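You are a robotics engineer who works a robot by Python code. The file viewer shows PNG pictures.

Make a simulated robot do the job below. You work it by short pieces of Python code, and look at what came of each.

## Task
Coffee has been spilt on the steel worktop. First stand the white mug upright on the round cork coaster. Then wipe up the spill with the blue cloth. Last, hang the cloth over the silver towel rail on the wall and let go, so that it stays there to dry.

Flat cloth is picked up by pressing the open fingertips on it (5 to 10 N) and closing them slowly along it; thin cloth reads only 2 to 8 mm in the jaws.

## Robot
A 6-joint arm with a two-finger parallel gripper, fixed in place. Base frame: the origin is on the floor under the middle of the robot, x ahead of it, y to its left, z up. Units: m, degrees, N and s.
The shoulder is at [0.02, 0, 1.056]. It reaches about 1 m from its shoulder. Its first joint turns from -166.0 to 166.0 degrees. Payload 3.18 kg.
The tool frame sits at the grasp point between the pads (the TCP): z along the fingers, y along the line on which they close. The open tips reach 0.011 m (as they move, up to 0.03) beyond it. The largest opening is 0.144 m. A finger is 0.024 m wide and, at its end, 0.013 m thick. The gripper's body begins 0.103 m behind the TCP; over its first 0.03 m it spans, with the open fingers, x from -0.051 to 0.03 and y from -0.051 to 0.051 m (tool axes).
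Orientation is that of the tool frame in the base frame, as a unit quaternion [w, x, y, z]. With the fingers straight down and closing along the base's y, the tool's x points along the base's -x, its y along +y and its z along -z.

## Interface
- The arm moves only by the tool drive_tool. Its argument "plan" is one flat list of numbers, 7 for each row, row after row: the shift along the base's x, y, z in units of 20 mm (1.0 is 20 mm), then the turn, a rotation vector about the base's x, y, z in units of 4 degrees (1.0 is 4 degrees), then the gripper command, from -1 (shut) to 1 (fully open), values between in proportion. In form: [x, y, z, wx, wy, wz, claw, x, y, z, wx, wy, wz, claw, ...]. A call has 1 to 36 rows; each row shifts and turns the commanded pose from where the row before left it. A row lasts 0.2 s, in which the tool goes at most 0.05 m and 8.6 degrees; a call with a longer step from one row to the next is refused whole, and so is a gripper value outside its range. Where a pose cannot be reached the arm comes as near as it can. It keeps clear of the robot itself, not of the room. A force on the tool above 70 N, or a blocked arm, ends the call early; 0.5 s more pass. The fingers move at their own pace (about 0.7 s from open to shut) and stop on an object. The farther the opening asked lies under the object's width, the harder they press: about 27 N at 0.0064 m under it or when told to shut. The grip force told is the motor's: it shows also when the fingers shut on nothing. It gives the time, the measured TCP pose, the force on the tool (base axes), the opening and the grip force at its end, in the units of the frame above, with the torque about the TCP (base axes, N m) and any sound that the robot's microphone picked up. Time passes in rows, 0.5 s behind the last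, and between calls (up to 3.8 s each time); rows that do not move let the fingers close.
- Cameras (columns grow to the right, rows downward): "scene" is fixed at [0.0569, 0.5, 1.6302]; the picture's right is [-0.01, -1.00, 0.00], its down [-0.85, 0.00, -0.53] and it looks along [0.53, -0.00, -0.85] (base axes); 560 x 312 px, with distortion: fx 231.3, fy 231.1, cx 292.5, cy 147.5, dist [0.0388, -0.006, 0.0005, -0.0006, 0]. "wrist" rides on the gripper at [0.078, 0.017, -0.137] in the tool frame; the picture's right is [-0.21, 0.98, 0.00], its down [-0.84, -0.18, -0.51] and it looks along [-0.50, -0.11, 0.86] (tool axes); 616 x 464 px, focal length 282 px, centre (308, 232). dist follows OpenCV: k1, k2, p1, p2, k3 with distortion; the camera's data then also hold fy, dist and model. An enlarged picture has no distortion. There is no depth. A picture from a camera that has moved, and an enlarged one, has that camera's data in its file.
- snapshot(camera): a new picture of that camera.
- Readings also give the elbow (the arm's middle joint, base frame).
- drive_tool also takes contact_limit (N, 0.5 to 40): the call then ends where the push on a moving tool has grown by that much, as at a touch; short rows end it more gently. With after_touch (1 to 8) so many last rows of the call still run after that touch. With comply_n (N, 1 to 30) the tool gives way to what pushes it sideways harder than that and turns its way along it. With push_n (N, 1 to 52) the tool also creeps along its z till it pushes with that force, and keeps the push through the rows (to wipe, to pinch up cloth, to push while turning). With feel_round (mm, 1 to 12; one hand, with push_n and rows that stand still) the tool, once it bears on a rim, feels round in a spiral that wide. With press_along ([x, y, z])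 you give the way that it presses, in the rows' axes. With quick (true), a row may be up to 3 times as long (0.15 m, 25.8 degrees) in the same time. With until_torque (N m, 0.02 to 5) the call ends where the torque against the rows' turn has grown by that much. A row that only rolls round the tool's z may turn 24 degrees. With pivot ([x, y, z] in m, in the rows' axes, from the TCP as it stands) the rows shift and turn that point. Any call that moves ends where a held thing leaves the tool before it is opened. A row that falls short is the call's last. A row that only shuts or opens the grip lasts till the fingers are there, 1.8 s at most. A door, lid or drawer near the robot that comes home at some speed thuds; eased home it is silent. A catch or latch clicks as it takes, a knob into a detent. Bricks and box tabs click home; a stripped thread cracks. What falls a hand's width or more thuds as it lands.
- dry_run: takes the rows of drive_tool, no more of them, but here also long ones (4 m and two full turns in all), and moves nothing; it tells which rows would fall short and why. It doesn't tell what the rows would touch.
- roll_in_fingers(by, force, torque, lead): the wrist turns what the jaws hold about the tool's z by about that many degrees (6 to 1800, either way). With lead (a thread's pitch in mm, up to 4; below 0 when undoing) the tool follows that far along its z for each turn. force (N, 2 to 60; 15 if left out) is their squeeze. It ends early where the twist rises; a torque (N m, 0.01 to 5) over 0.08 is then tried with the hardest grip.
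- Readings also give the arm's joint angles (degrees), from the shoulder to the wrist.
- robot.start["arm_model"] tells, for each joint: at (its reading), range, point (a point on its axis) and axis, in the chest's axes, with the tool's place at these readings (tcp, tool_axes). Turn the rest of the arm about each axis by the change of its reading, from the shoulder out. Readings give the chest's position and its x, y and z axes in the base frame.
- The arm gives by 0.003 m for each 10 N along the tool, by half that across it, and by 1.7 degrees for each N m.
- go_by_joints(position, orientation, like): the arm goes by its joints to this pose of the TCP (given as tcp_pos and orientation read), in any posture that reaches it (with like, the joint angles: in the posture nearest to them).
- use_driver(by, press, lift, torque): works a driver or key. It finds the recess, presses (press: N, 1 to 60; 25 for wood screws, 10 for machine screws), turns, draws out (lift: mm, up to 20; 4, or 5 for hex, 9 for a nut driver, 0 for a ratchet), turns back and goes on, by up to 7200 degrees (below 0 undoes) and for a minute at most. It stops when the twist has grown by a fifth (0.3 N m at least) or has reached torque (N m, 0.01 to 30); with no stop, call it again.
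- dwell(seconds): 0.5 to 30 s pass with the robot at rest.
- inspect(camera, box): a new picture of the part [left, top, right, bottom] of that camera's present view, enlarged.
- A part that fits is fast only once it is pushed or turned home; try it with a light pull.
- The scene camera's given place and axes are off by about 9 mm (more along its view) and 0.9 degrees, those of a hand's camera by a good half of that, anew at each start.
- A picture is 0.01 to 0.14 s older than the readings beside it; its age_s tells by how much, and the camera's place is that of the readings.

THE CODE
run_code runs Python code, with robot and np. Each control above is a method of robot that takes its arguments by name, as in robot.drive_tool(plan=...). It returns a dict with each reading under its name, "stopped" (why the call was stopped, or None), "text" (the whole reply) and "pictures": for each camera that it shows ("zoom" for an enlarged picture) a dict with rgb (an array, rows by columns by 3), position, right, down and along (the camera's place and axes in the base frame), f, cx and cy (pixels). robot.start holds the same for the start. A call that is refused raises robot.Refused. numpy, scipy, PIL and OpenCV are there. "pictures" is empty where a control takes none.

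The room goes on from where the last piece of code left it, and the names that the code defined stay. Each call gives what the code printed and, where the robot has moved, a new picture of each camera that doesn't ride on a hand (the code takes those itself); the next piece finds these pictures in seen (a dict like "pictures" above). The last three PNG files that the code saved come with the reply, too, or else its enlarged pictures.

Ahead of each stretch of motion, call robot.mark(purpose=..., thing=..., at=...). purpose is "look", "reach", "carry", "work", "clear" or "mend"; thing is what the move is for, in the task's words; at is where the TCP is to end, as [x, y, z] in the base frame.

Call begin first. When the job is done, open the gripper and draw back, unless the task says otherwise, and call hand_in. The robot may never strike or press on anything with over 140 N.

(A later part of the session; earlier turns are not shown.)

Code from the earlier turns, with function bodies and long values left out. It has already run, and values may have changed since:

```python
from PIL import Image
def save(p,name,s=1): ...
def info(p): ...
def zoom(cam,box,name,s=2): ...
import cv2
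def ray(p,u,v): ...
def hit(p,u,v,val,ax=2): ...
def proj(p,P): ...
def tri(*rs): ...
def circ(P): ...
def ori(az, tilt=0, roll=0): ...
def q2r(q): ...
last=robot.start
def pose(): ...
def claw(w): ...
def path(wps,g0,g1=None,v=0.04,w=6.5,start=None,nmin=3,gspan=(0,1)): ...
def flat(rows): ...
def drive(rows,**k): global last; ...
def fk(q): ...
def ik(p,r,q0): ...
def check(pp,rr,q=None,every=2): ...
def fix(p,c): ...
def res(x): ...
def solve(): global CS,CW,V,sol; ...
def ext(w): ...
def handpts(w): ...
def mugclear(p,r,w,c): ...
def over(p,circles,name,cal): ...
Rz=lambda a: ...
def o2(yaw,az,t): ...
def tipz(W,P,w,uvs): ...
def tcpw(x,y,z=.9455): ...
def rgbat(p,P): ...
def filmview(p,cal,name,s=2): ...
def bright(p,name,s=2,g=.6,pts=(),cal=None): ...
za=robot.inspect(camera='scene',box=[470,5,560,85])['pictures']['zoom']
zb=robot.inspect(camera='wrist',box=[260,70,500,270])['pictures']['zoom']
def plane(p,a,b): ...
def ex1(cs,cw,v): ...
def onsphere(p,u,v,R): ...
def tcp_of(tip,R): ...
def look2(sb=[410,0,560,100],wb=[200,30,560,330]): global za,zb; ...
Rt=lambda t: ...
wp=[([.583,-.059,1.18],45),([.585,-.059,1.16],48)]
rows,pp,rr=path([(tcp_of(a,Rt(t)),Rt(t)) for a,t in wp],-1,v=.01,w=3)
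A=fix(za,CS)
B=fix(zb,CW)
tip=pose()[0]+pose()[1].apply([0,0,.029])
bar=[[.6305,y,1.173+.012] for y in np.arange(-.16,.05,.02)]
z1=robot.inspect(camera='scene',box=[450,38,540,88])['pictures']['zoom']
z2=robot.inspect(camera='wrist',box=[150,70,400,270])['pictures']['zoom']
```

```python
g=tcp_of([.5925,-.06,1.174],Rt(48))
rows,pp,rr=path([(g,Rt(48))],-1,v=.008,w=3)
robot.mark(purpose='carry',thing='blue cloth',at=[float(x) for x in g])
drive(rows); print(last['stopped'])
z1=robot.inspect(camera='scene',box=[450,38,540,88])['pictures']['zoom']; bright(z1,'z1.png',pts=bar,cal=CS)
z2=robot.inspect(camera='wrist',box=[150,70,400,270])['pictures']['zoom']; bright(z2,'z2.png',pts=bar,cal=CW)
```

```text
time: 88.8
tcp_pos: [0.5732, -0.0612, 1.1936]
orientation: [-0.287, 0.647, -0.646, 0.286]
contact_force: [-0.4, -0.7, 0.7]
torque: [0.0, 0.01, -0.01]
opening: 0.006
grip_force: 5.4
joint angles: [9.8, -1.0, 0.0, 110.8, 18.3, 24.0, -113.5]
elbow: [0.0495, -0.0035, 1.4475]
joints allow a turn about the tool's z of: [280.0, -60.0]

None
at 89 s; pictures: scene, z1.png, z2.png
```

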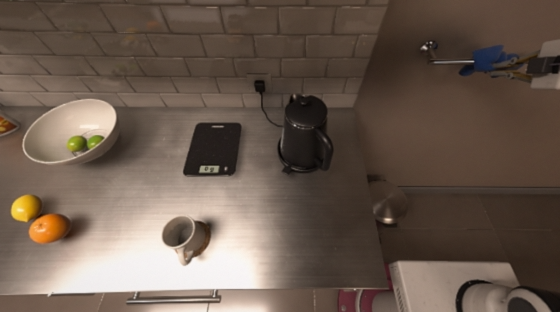

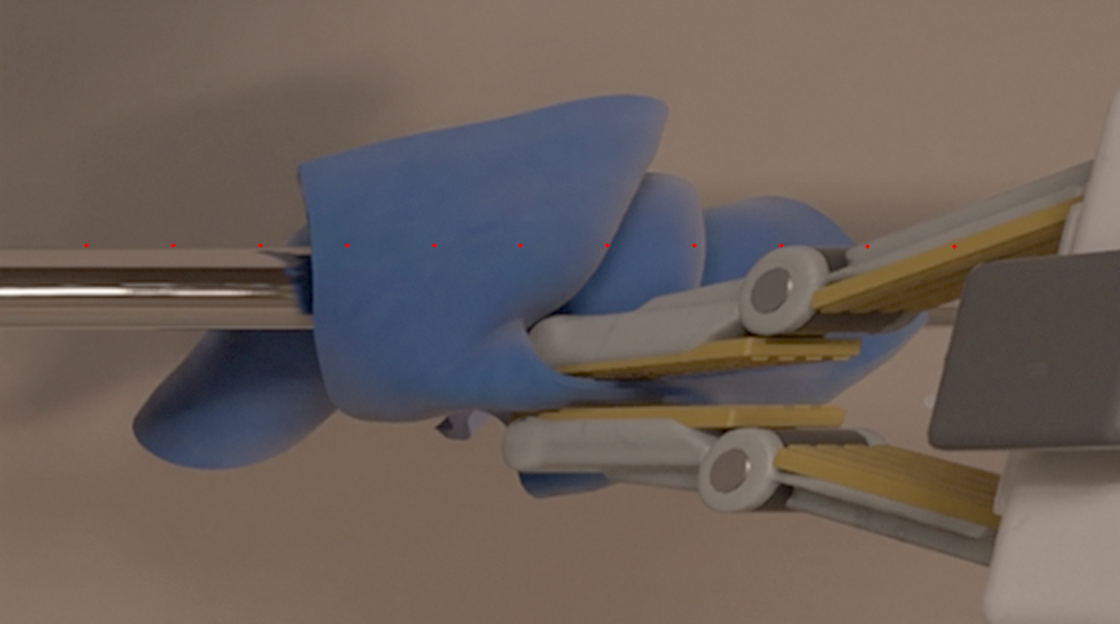

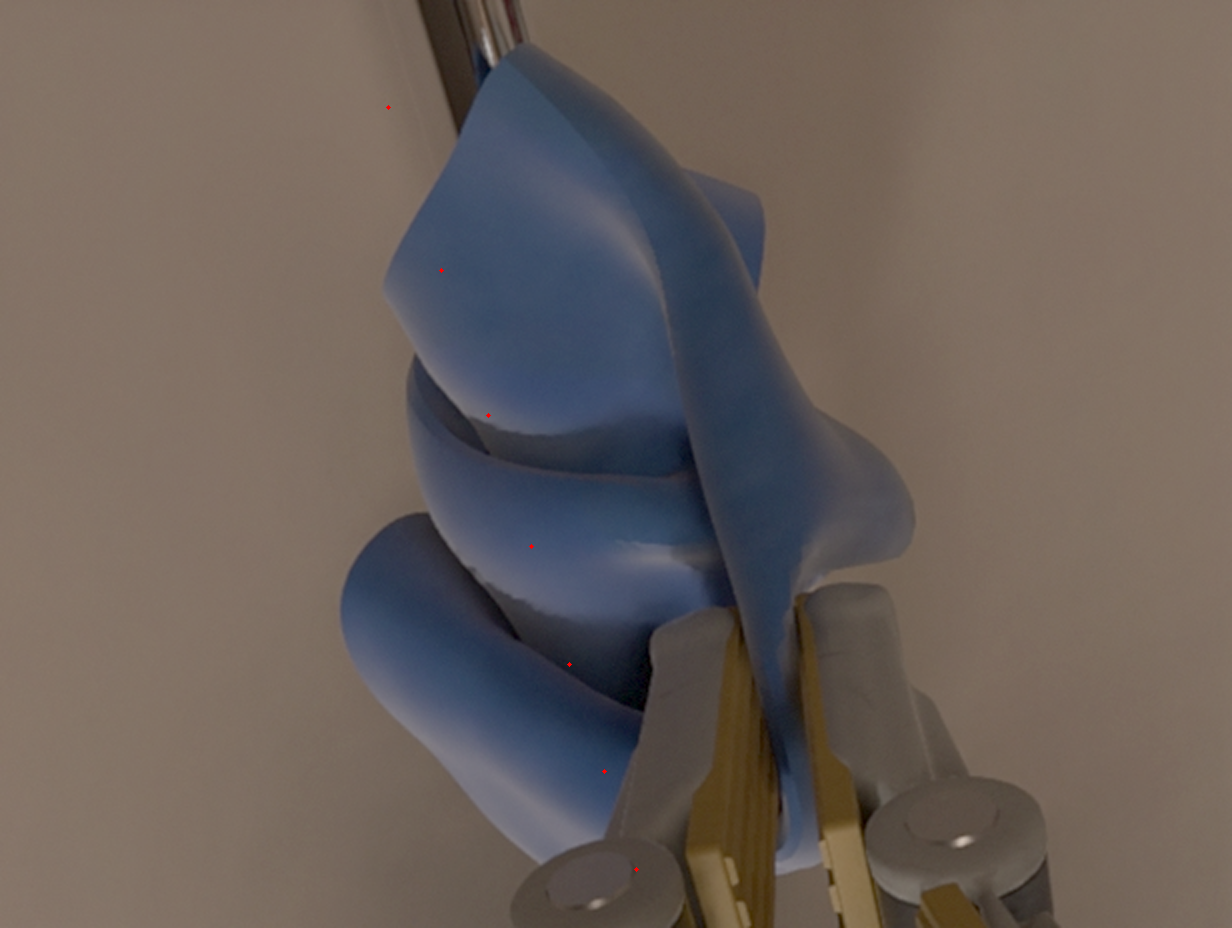

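```python
p,r=pose(); ty=r.apply([0,1,0])
ws=[.014,.022,.030,.038]
rows=[[*(ty*.0035/.02),0,0,0,claw(w)] for w in ws]
robot.mark(purpose='clear',thing='blue cloth',at=[float(x) for x in p+ty*.014])
drive(rows); print(last['stopped'])
z1=robot.inspect(camera='scene',box=[450,38,540,88])['pictures']['zoom']; bright(z1,'z1.png',pts=bar,cal=CS)
z2=robot.inspect(camera='wrist',box=[150,70,400,270])['pictures']['zoom']; bright(z2,'z2.png',pts=bar,cal=CW)
```

```text
time: 90.1
tcp_pos: [0.5639, -0.0607, 1.1837]
orientation: [0.289, -0.645, 0.646, -0.288]
contact_force: [-0.1, -0.7, -0.1]
torque: [0.01, 0.01, 0.0]
opening: 0.0386
grip_force: 0.2
joint angles: [10.1, -2.1, 0.0, 114.1, 21.1, 21.5, -116.6]
elbow: [0.0439, -0.0044, 1.4522]
joints allow a turn about the tool's z of: [290.0, -50.0]

None
at 90 s; pictures: scene, z1.png, z2.png
```

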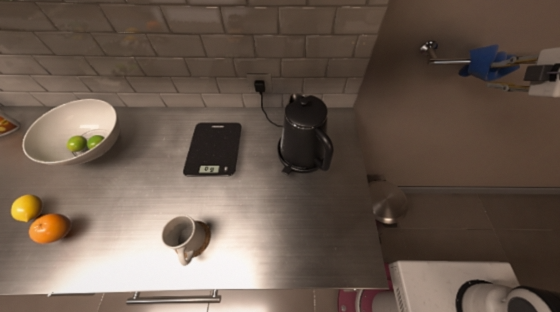

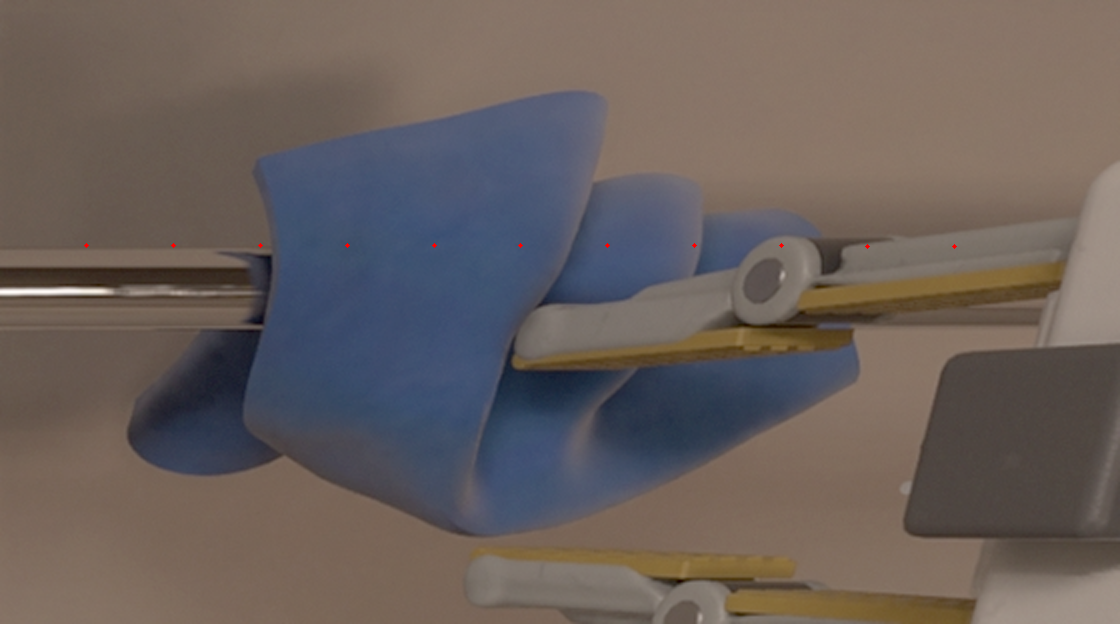

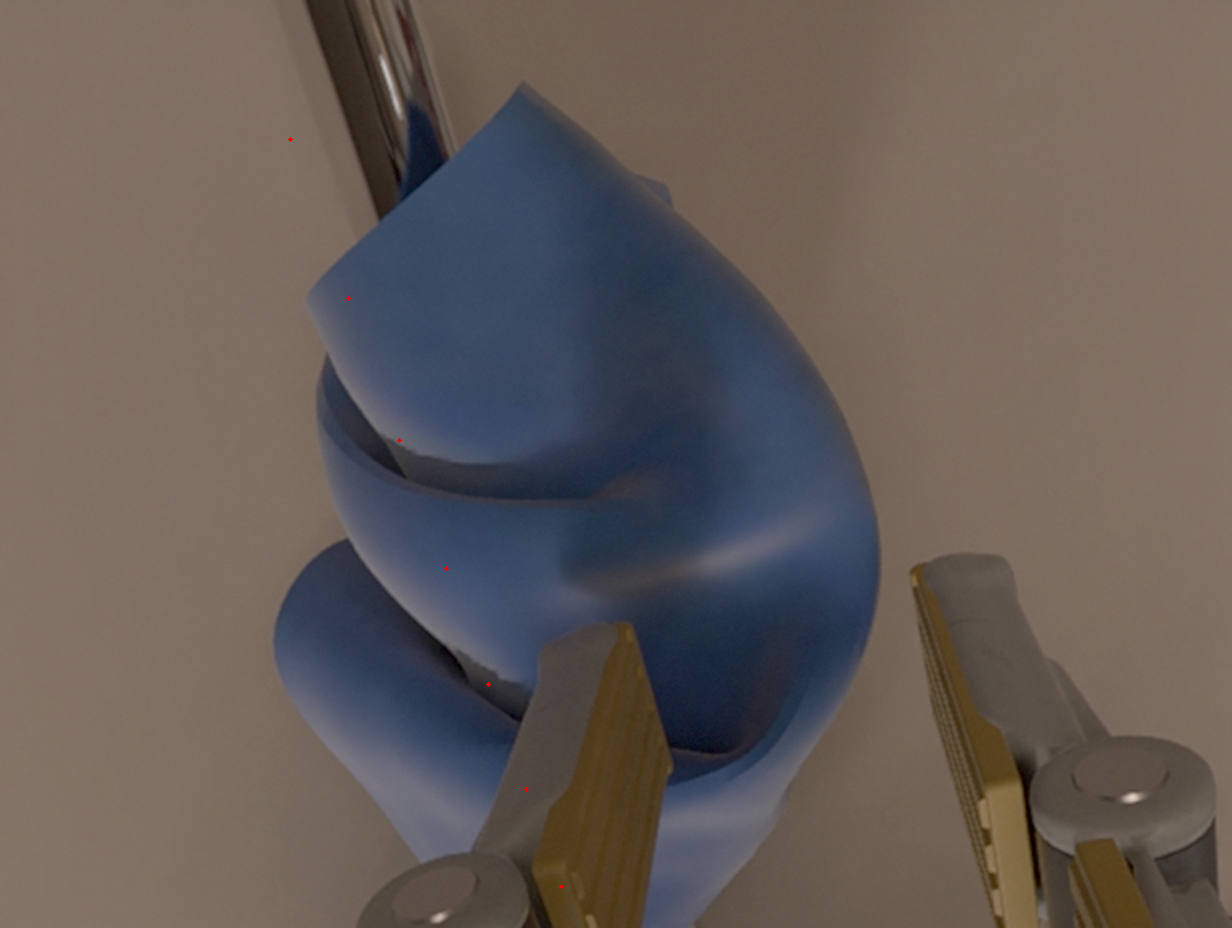

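```python
p,r=pose(); tz=r.apply([0,0,1])
g=p+np.array([-.115,0,.085])
rows,pp,rr=path([(p-tz*.04,r),(g,Rt(40))],claw(.038),1,v=.022,w=4,gspan=(.45,1))
check(pp,rr,every=3)
t=robot.dry_run(plan=flat(rows))['text']; print(t)
if t.startswith('every row'):
    robot.mark(purpose='clear',thing='blue cloth',at=[float(x) for x in g])
    drive(rows); print(last['stopped'])
z1=robot.inspect(camera='scene',box=[440,33,550,95])['pictures']['zoom']; bright(z1,'z1.png')
z2=robot.snapshot(camera='wrist')['pictures']['wrist']; bright(z2,'z2.png')
```

```text
0 [ 0.5639 -0.0607  1.1837] [  10.   -2.  114.   21.   22. -116.] 0.0
3 [ 0.5395 -0.0607  1.2058] [  11.   -6.  114.   19.   25. -114.] 0.0
6 [ 0.4931 -0.0607  1.2407] [  12.  -13.  113.   15.   35. -111.] 0.0
9 [ 0.4527 -0.0607  1.2663] [  13.  -16.  108.   11.   48. -108.] 0.0
10 [ 0.4489 -0.0607  1.2687] [  13.  -16.  108.   11.   50. -108.] 0.0
every row is in reach
time: 94.0
tcp_pos: [0.4493, -0.0608, 1.2683]
orientation: [-0.241, 0.665, -0.664, 0.241]
contact_force: [-0.1, 0.0, 0.0]
torque: [-0.02, -0.02, 0.0]
opening: 0.1438
grip_force: 0.1
joint angles: [13.4, -16.0, 0.0, 107.9, 11.4, 49.5, -107.9]
elbow: [-0.0521, 0.0176, 1.4451]
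joints allow a turn about the tool's z of: [280.0, -60.0]

None
at 94 s; pictures: scene, z1.png, z2.png
```

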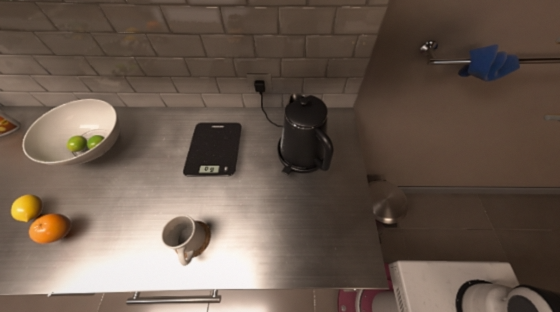

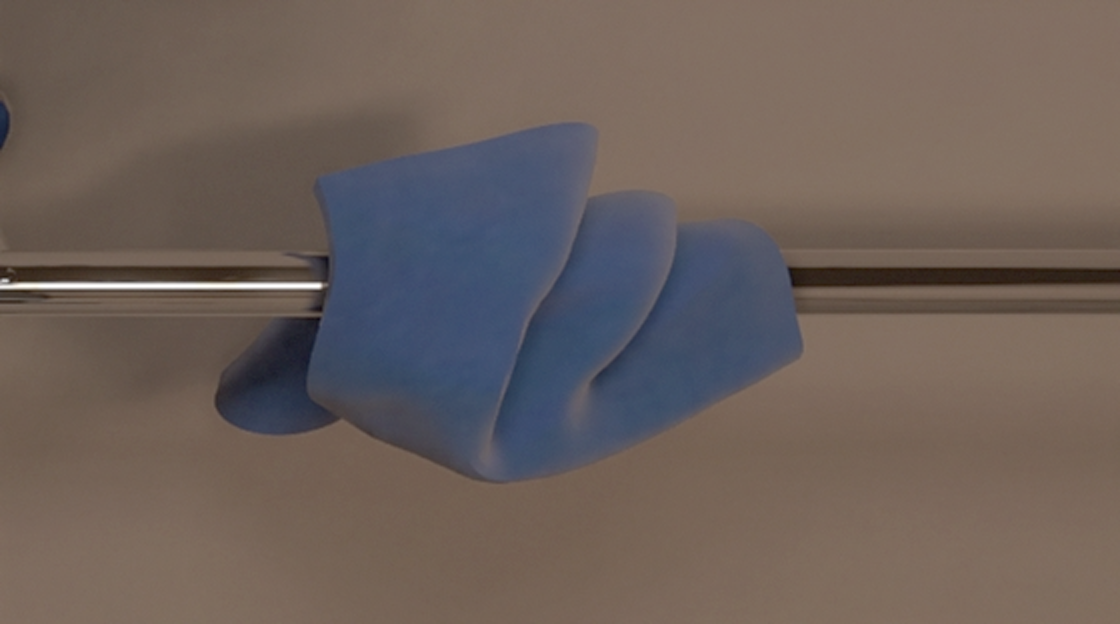

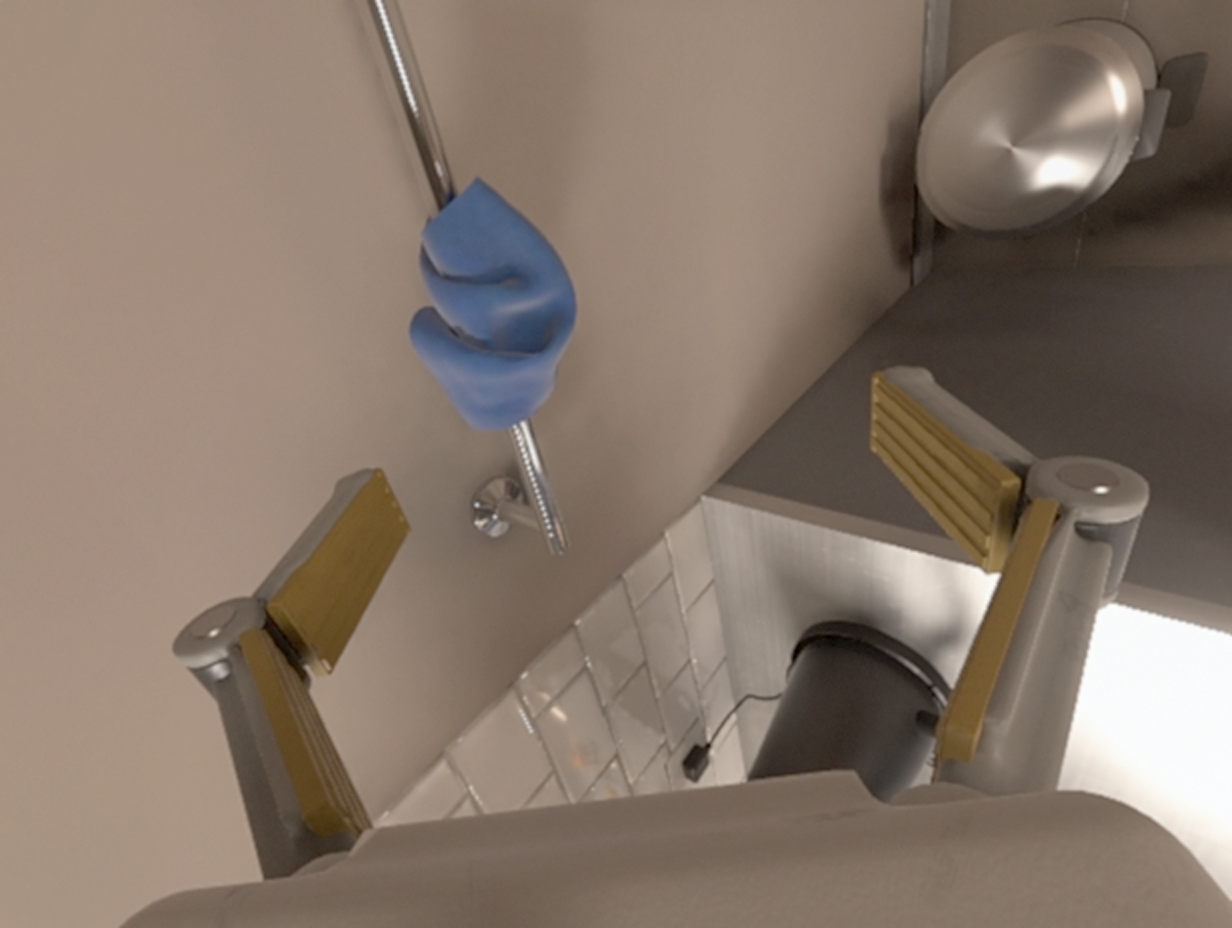

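```python
def blue(p):
    a=p['rgb'].astype(int); m=a[...,2]>a[...,0]+8; v,u=np.nonzero(m); return m.sum(),u.mean().round(2),v.mean().round(2),v.min(),v.max()
b0=blue(z1); d=robot.dwell(seconds=5); print(d['text'].split('joint')[0])
z1=robot.inspect(camera='scene',box=[440,33,550,95])['pictures']['zoom']; print(b0,blue(z1))
S9=robot.snapshot(camera='scene')['pictures']['scene']; save(S9,'s9.png',2.5)
z=zoom('scene',[160,175,370,292],'zf.png')
a=cv2.GaussianBlur(z['rgb'].astype(np.float32),(0,0),1.2); ra=a[...,2]/a[...,0]
Image.fromarray(np.clip((ra-.74)/.14*255,0,255).astype(np.uint8)).resize((1120,624)).save('ratio.png')
```

```text
time: 99.0
tcp_pos: [0.4494, -0.0607, 1.2681]
orientation: [-0.241, 0.665, -0.664, 0.241]
contact_force: [0.6, -0.6, 0.4]
mean force: [-0.01, -0.22, 0.07]
torque: [0.02, 0.01, -0.02]
opening: 0.1438
grip_force: 0.1

(np.int64(30164), np.float64(262.48), np.float64(152.67), np.int64(51), np.int64(239)) (np.int64(30165), np.float64(262.46), np.float64(152.74), np.int64(51), np.int64(239))
zf.png {'f': 622.9, 'cx': 352.0, 'cy': -72.5} (312, 560, 3)
at 99 s; pictures: scene, s9.png, zf.png, ratio.png
```

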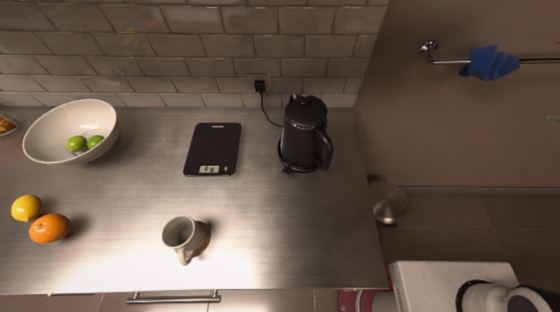

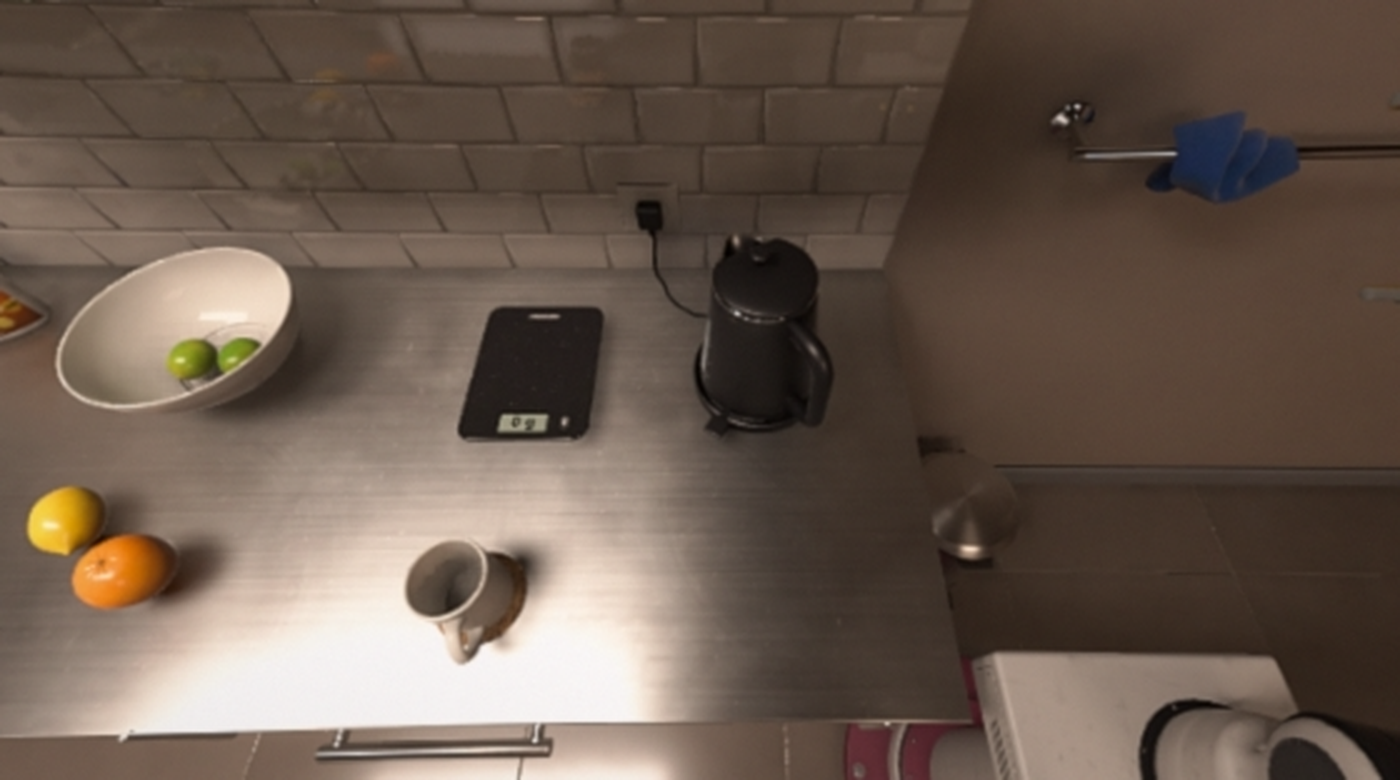

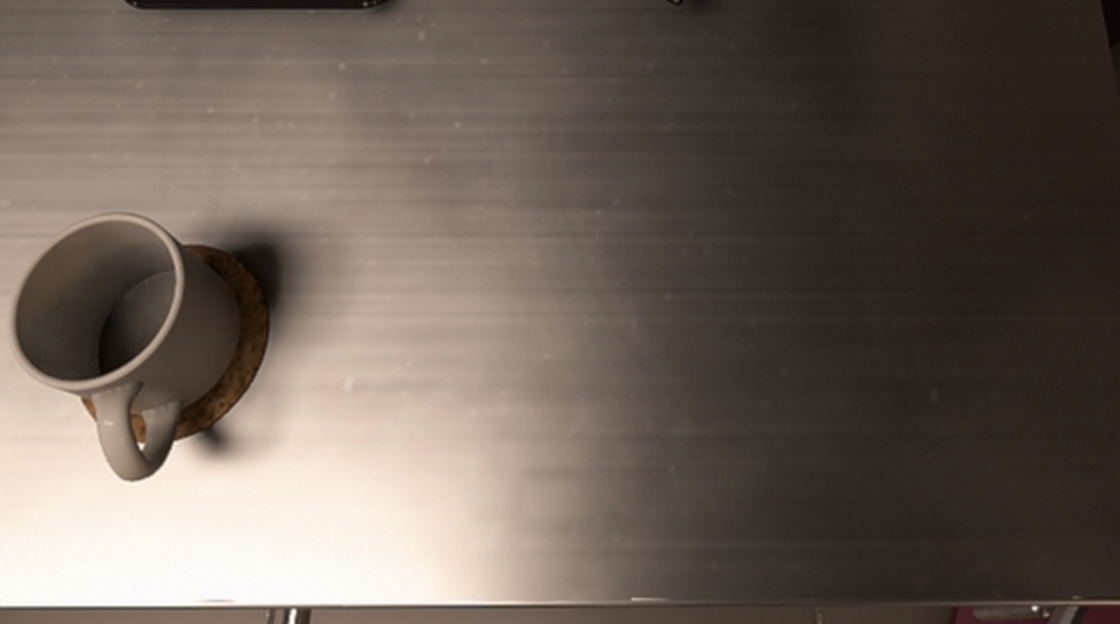

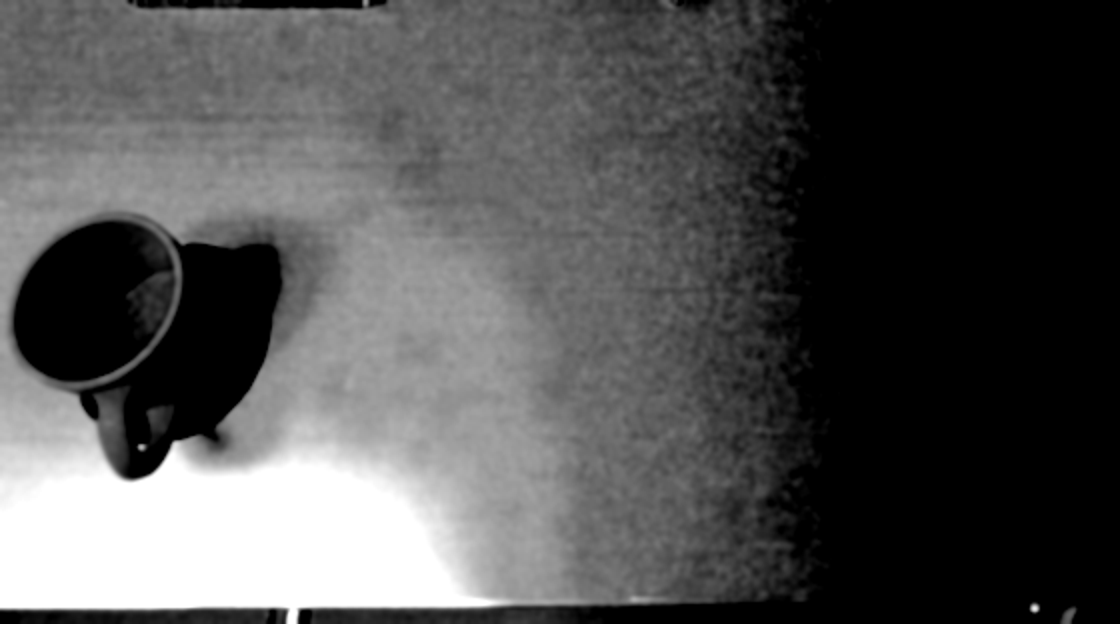

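Request:
hand_in()

```text
Handed in.
```

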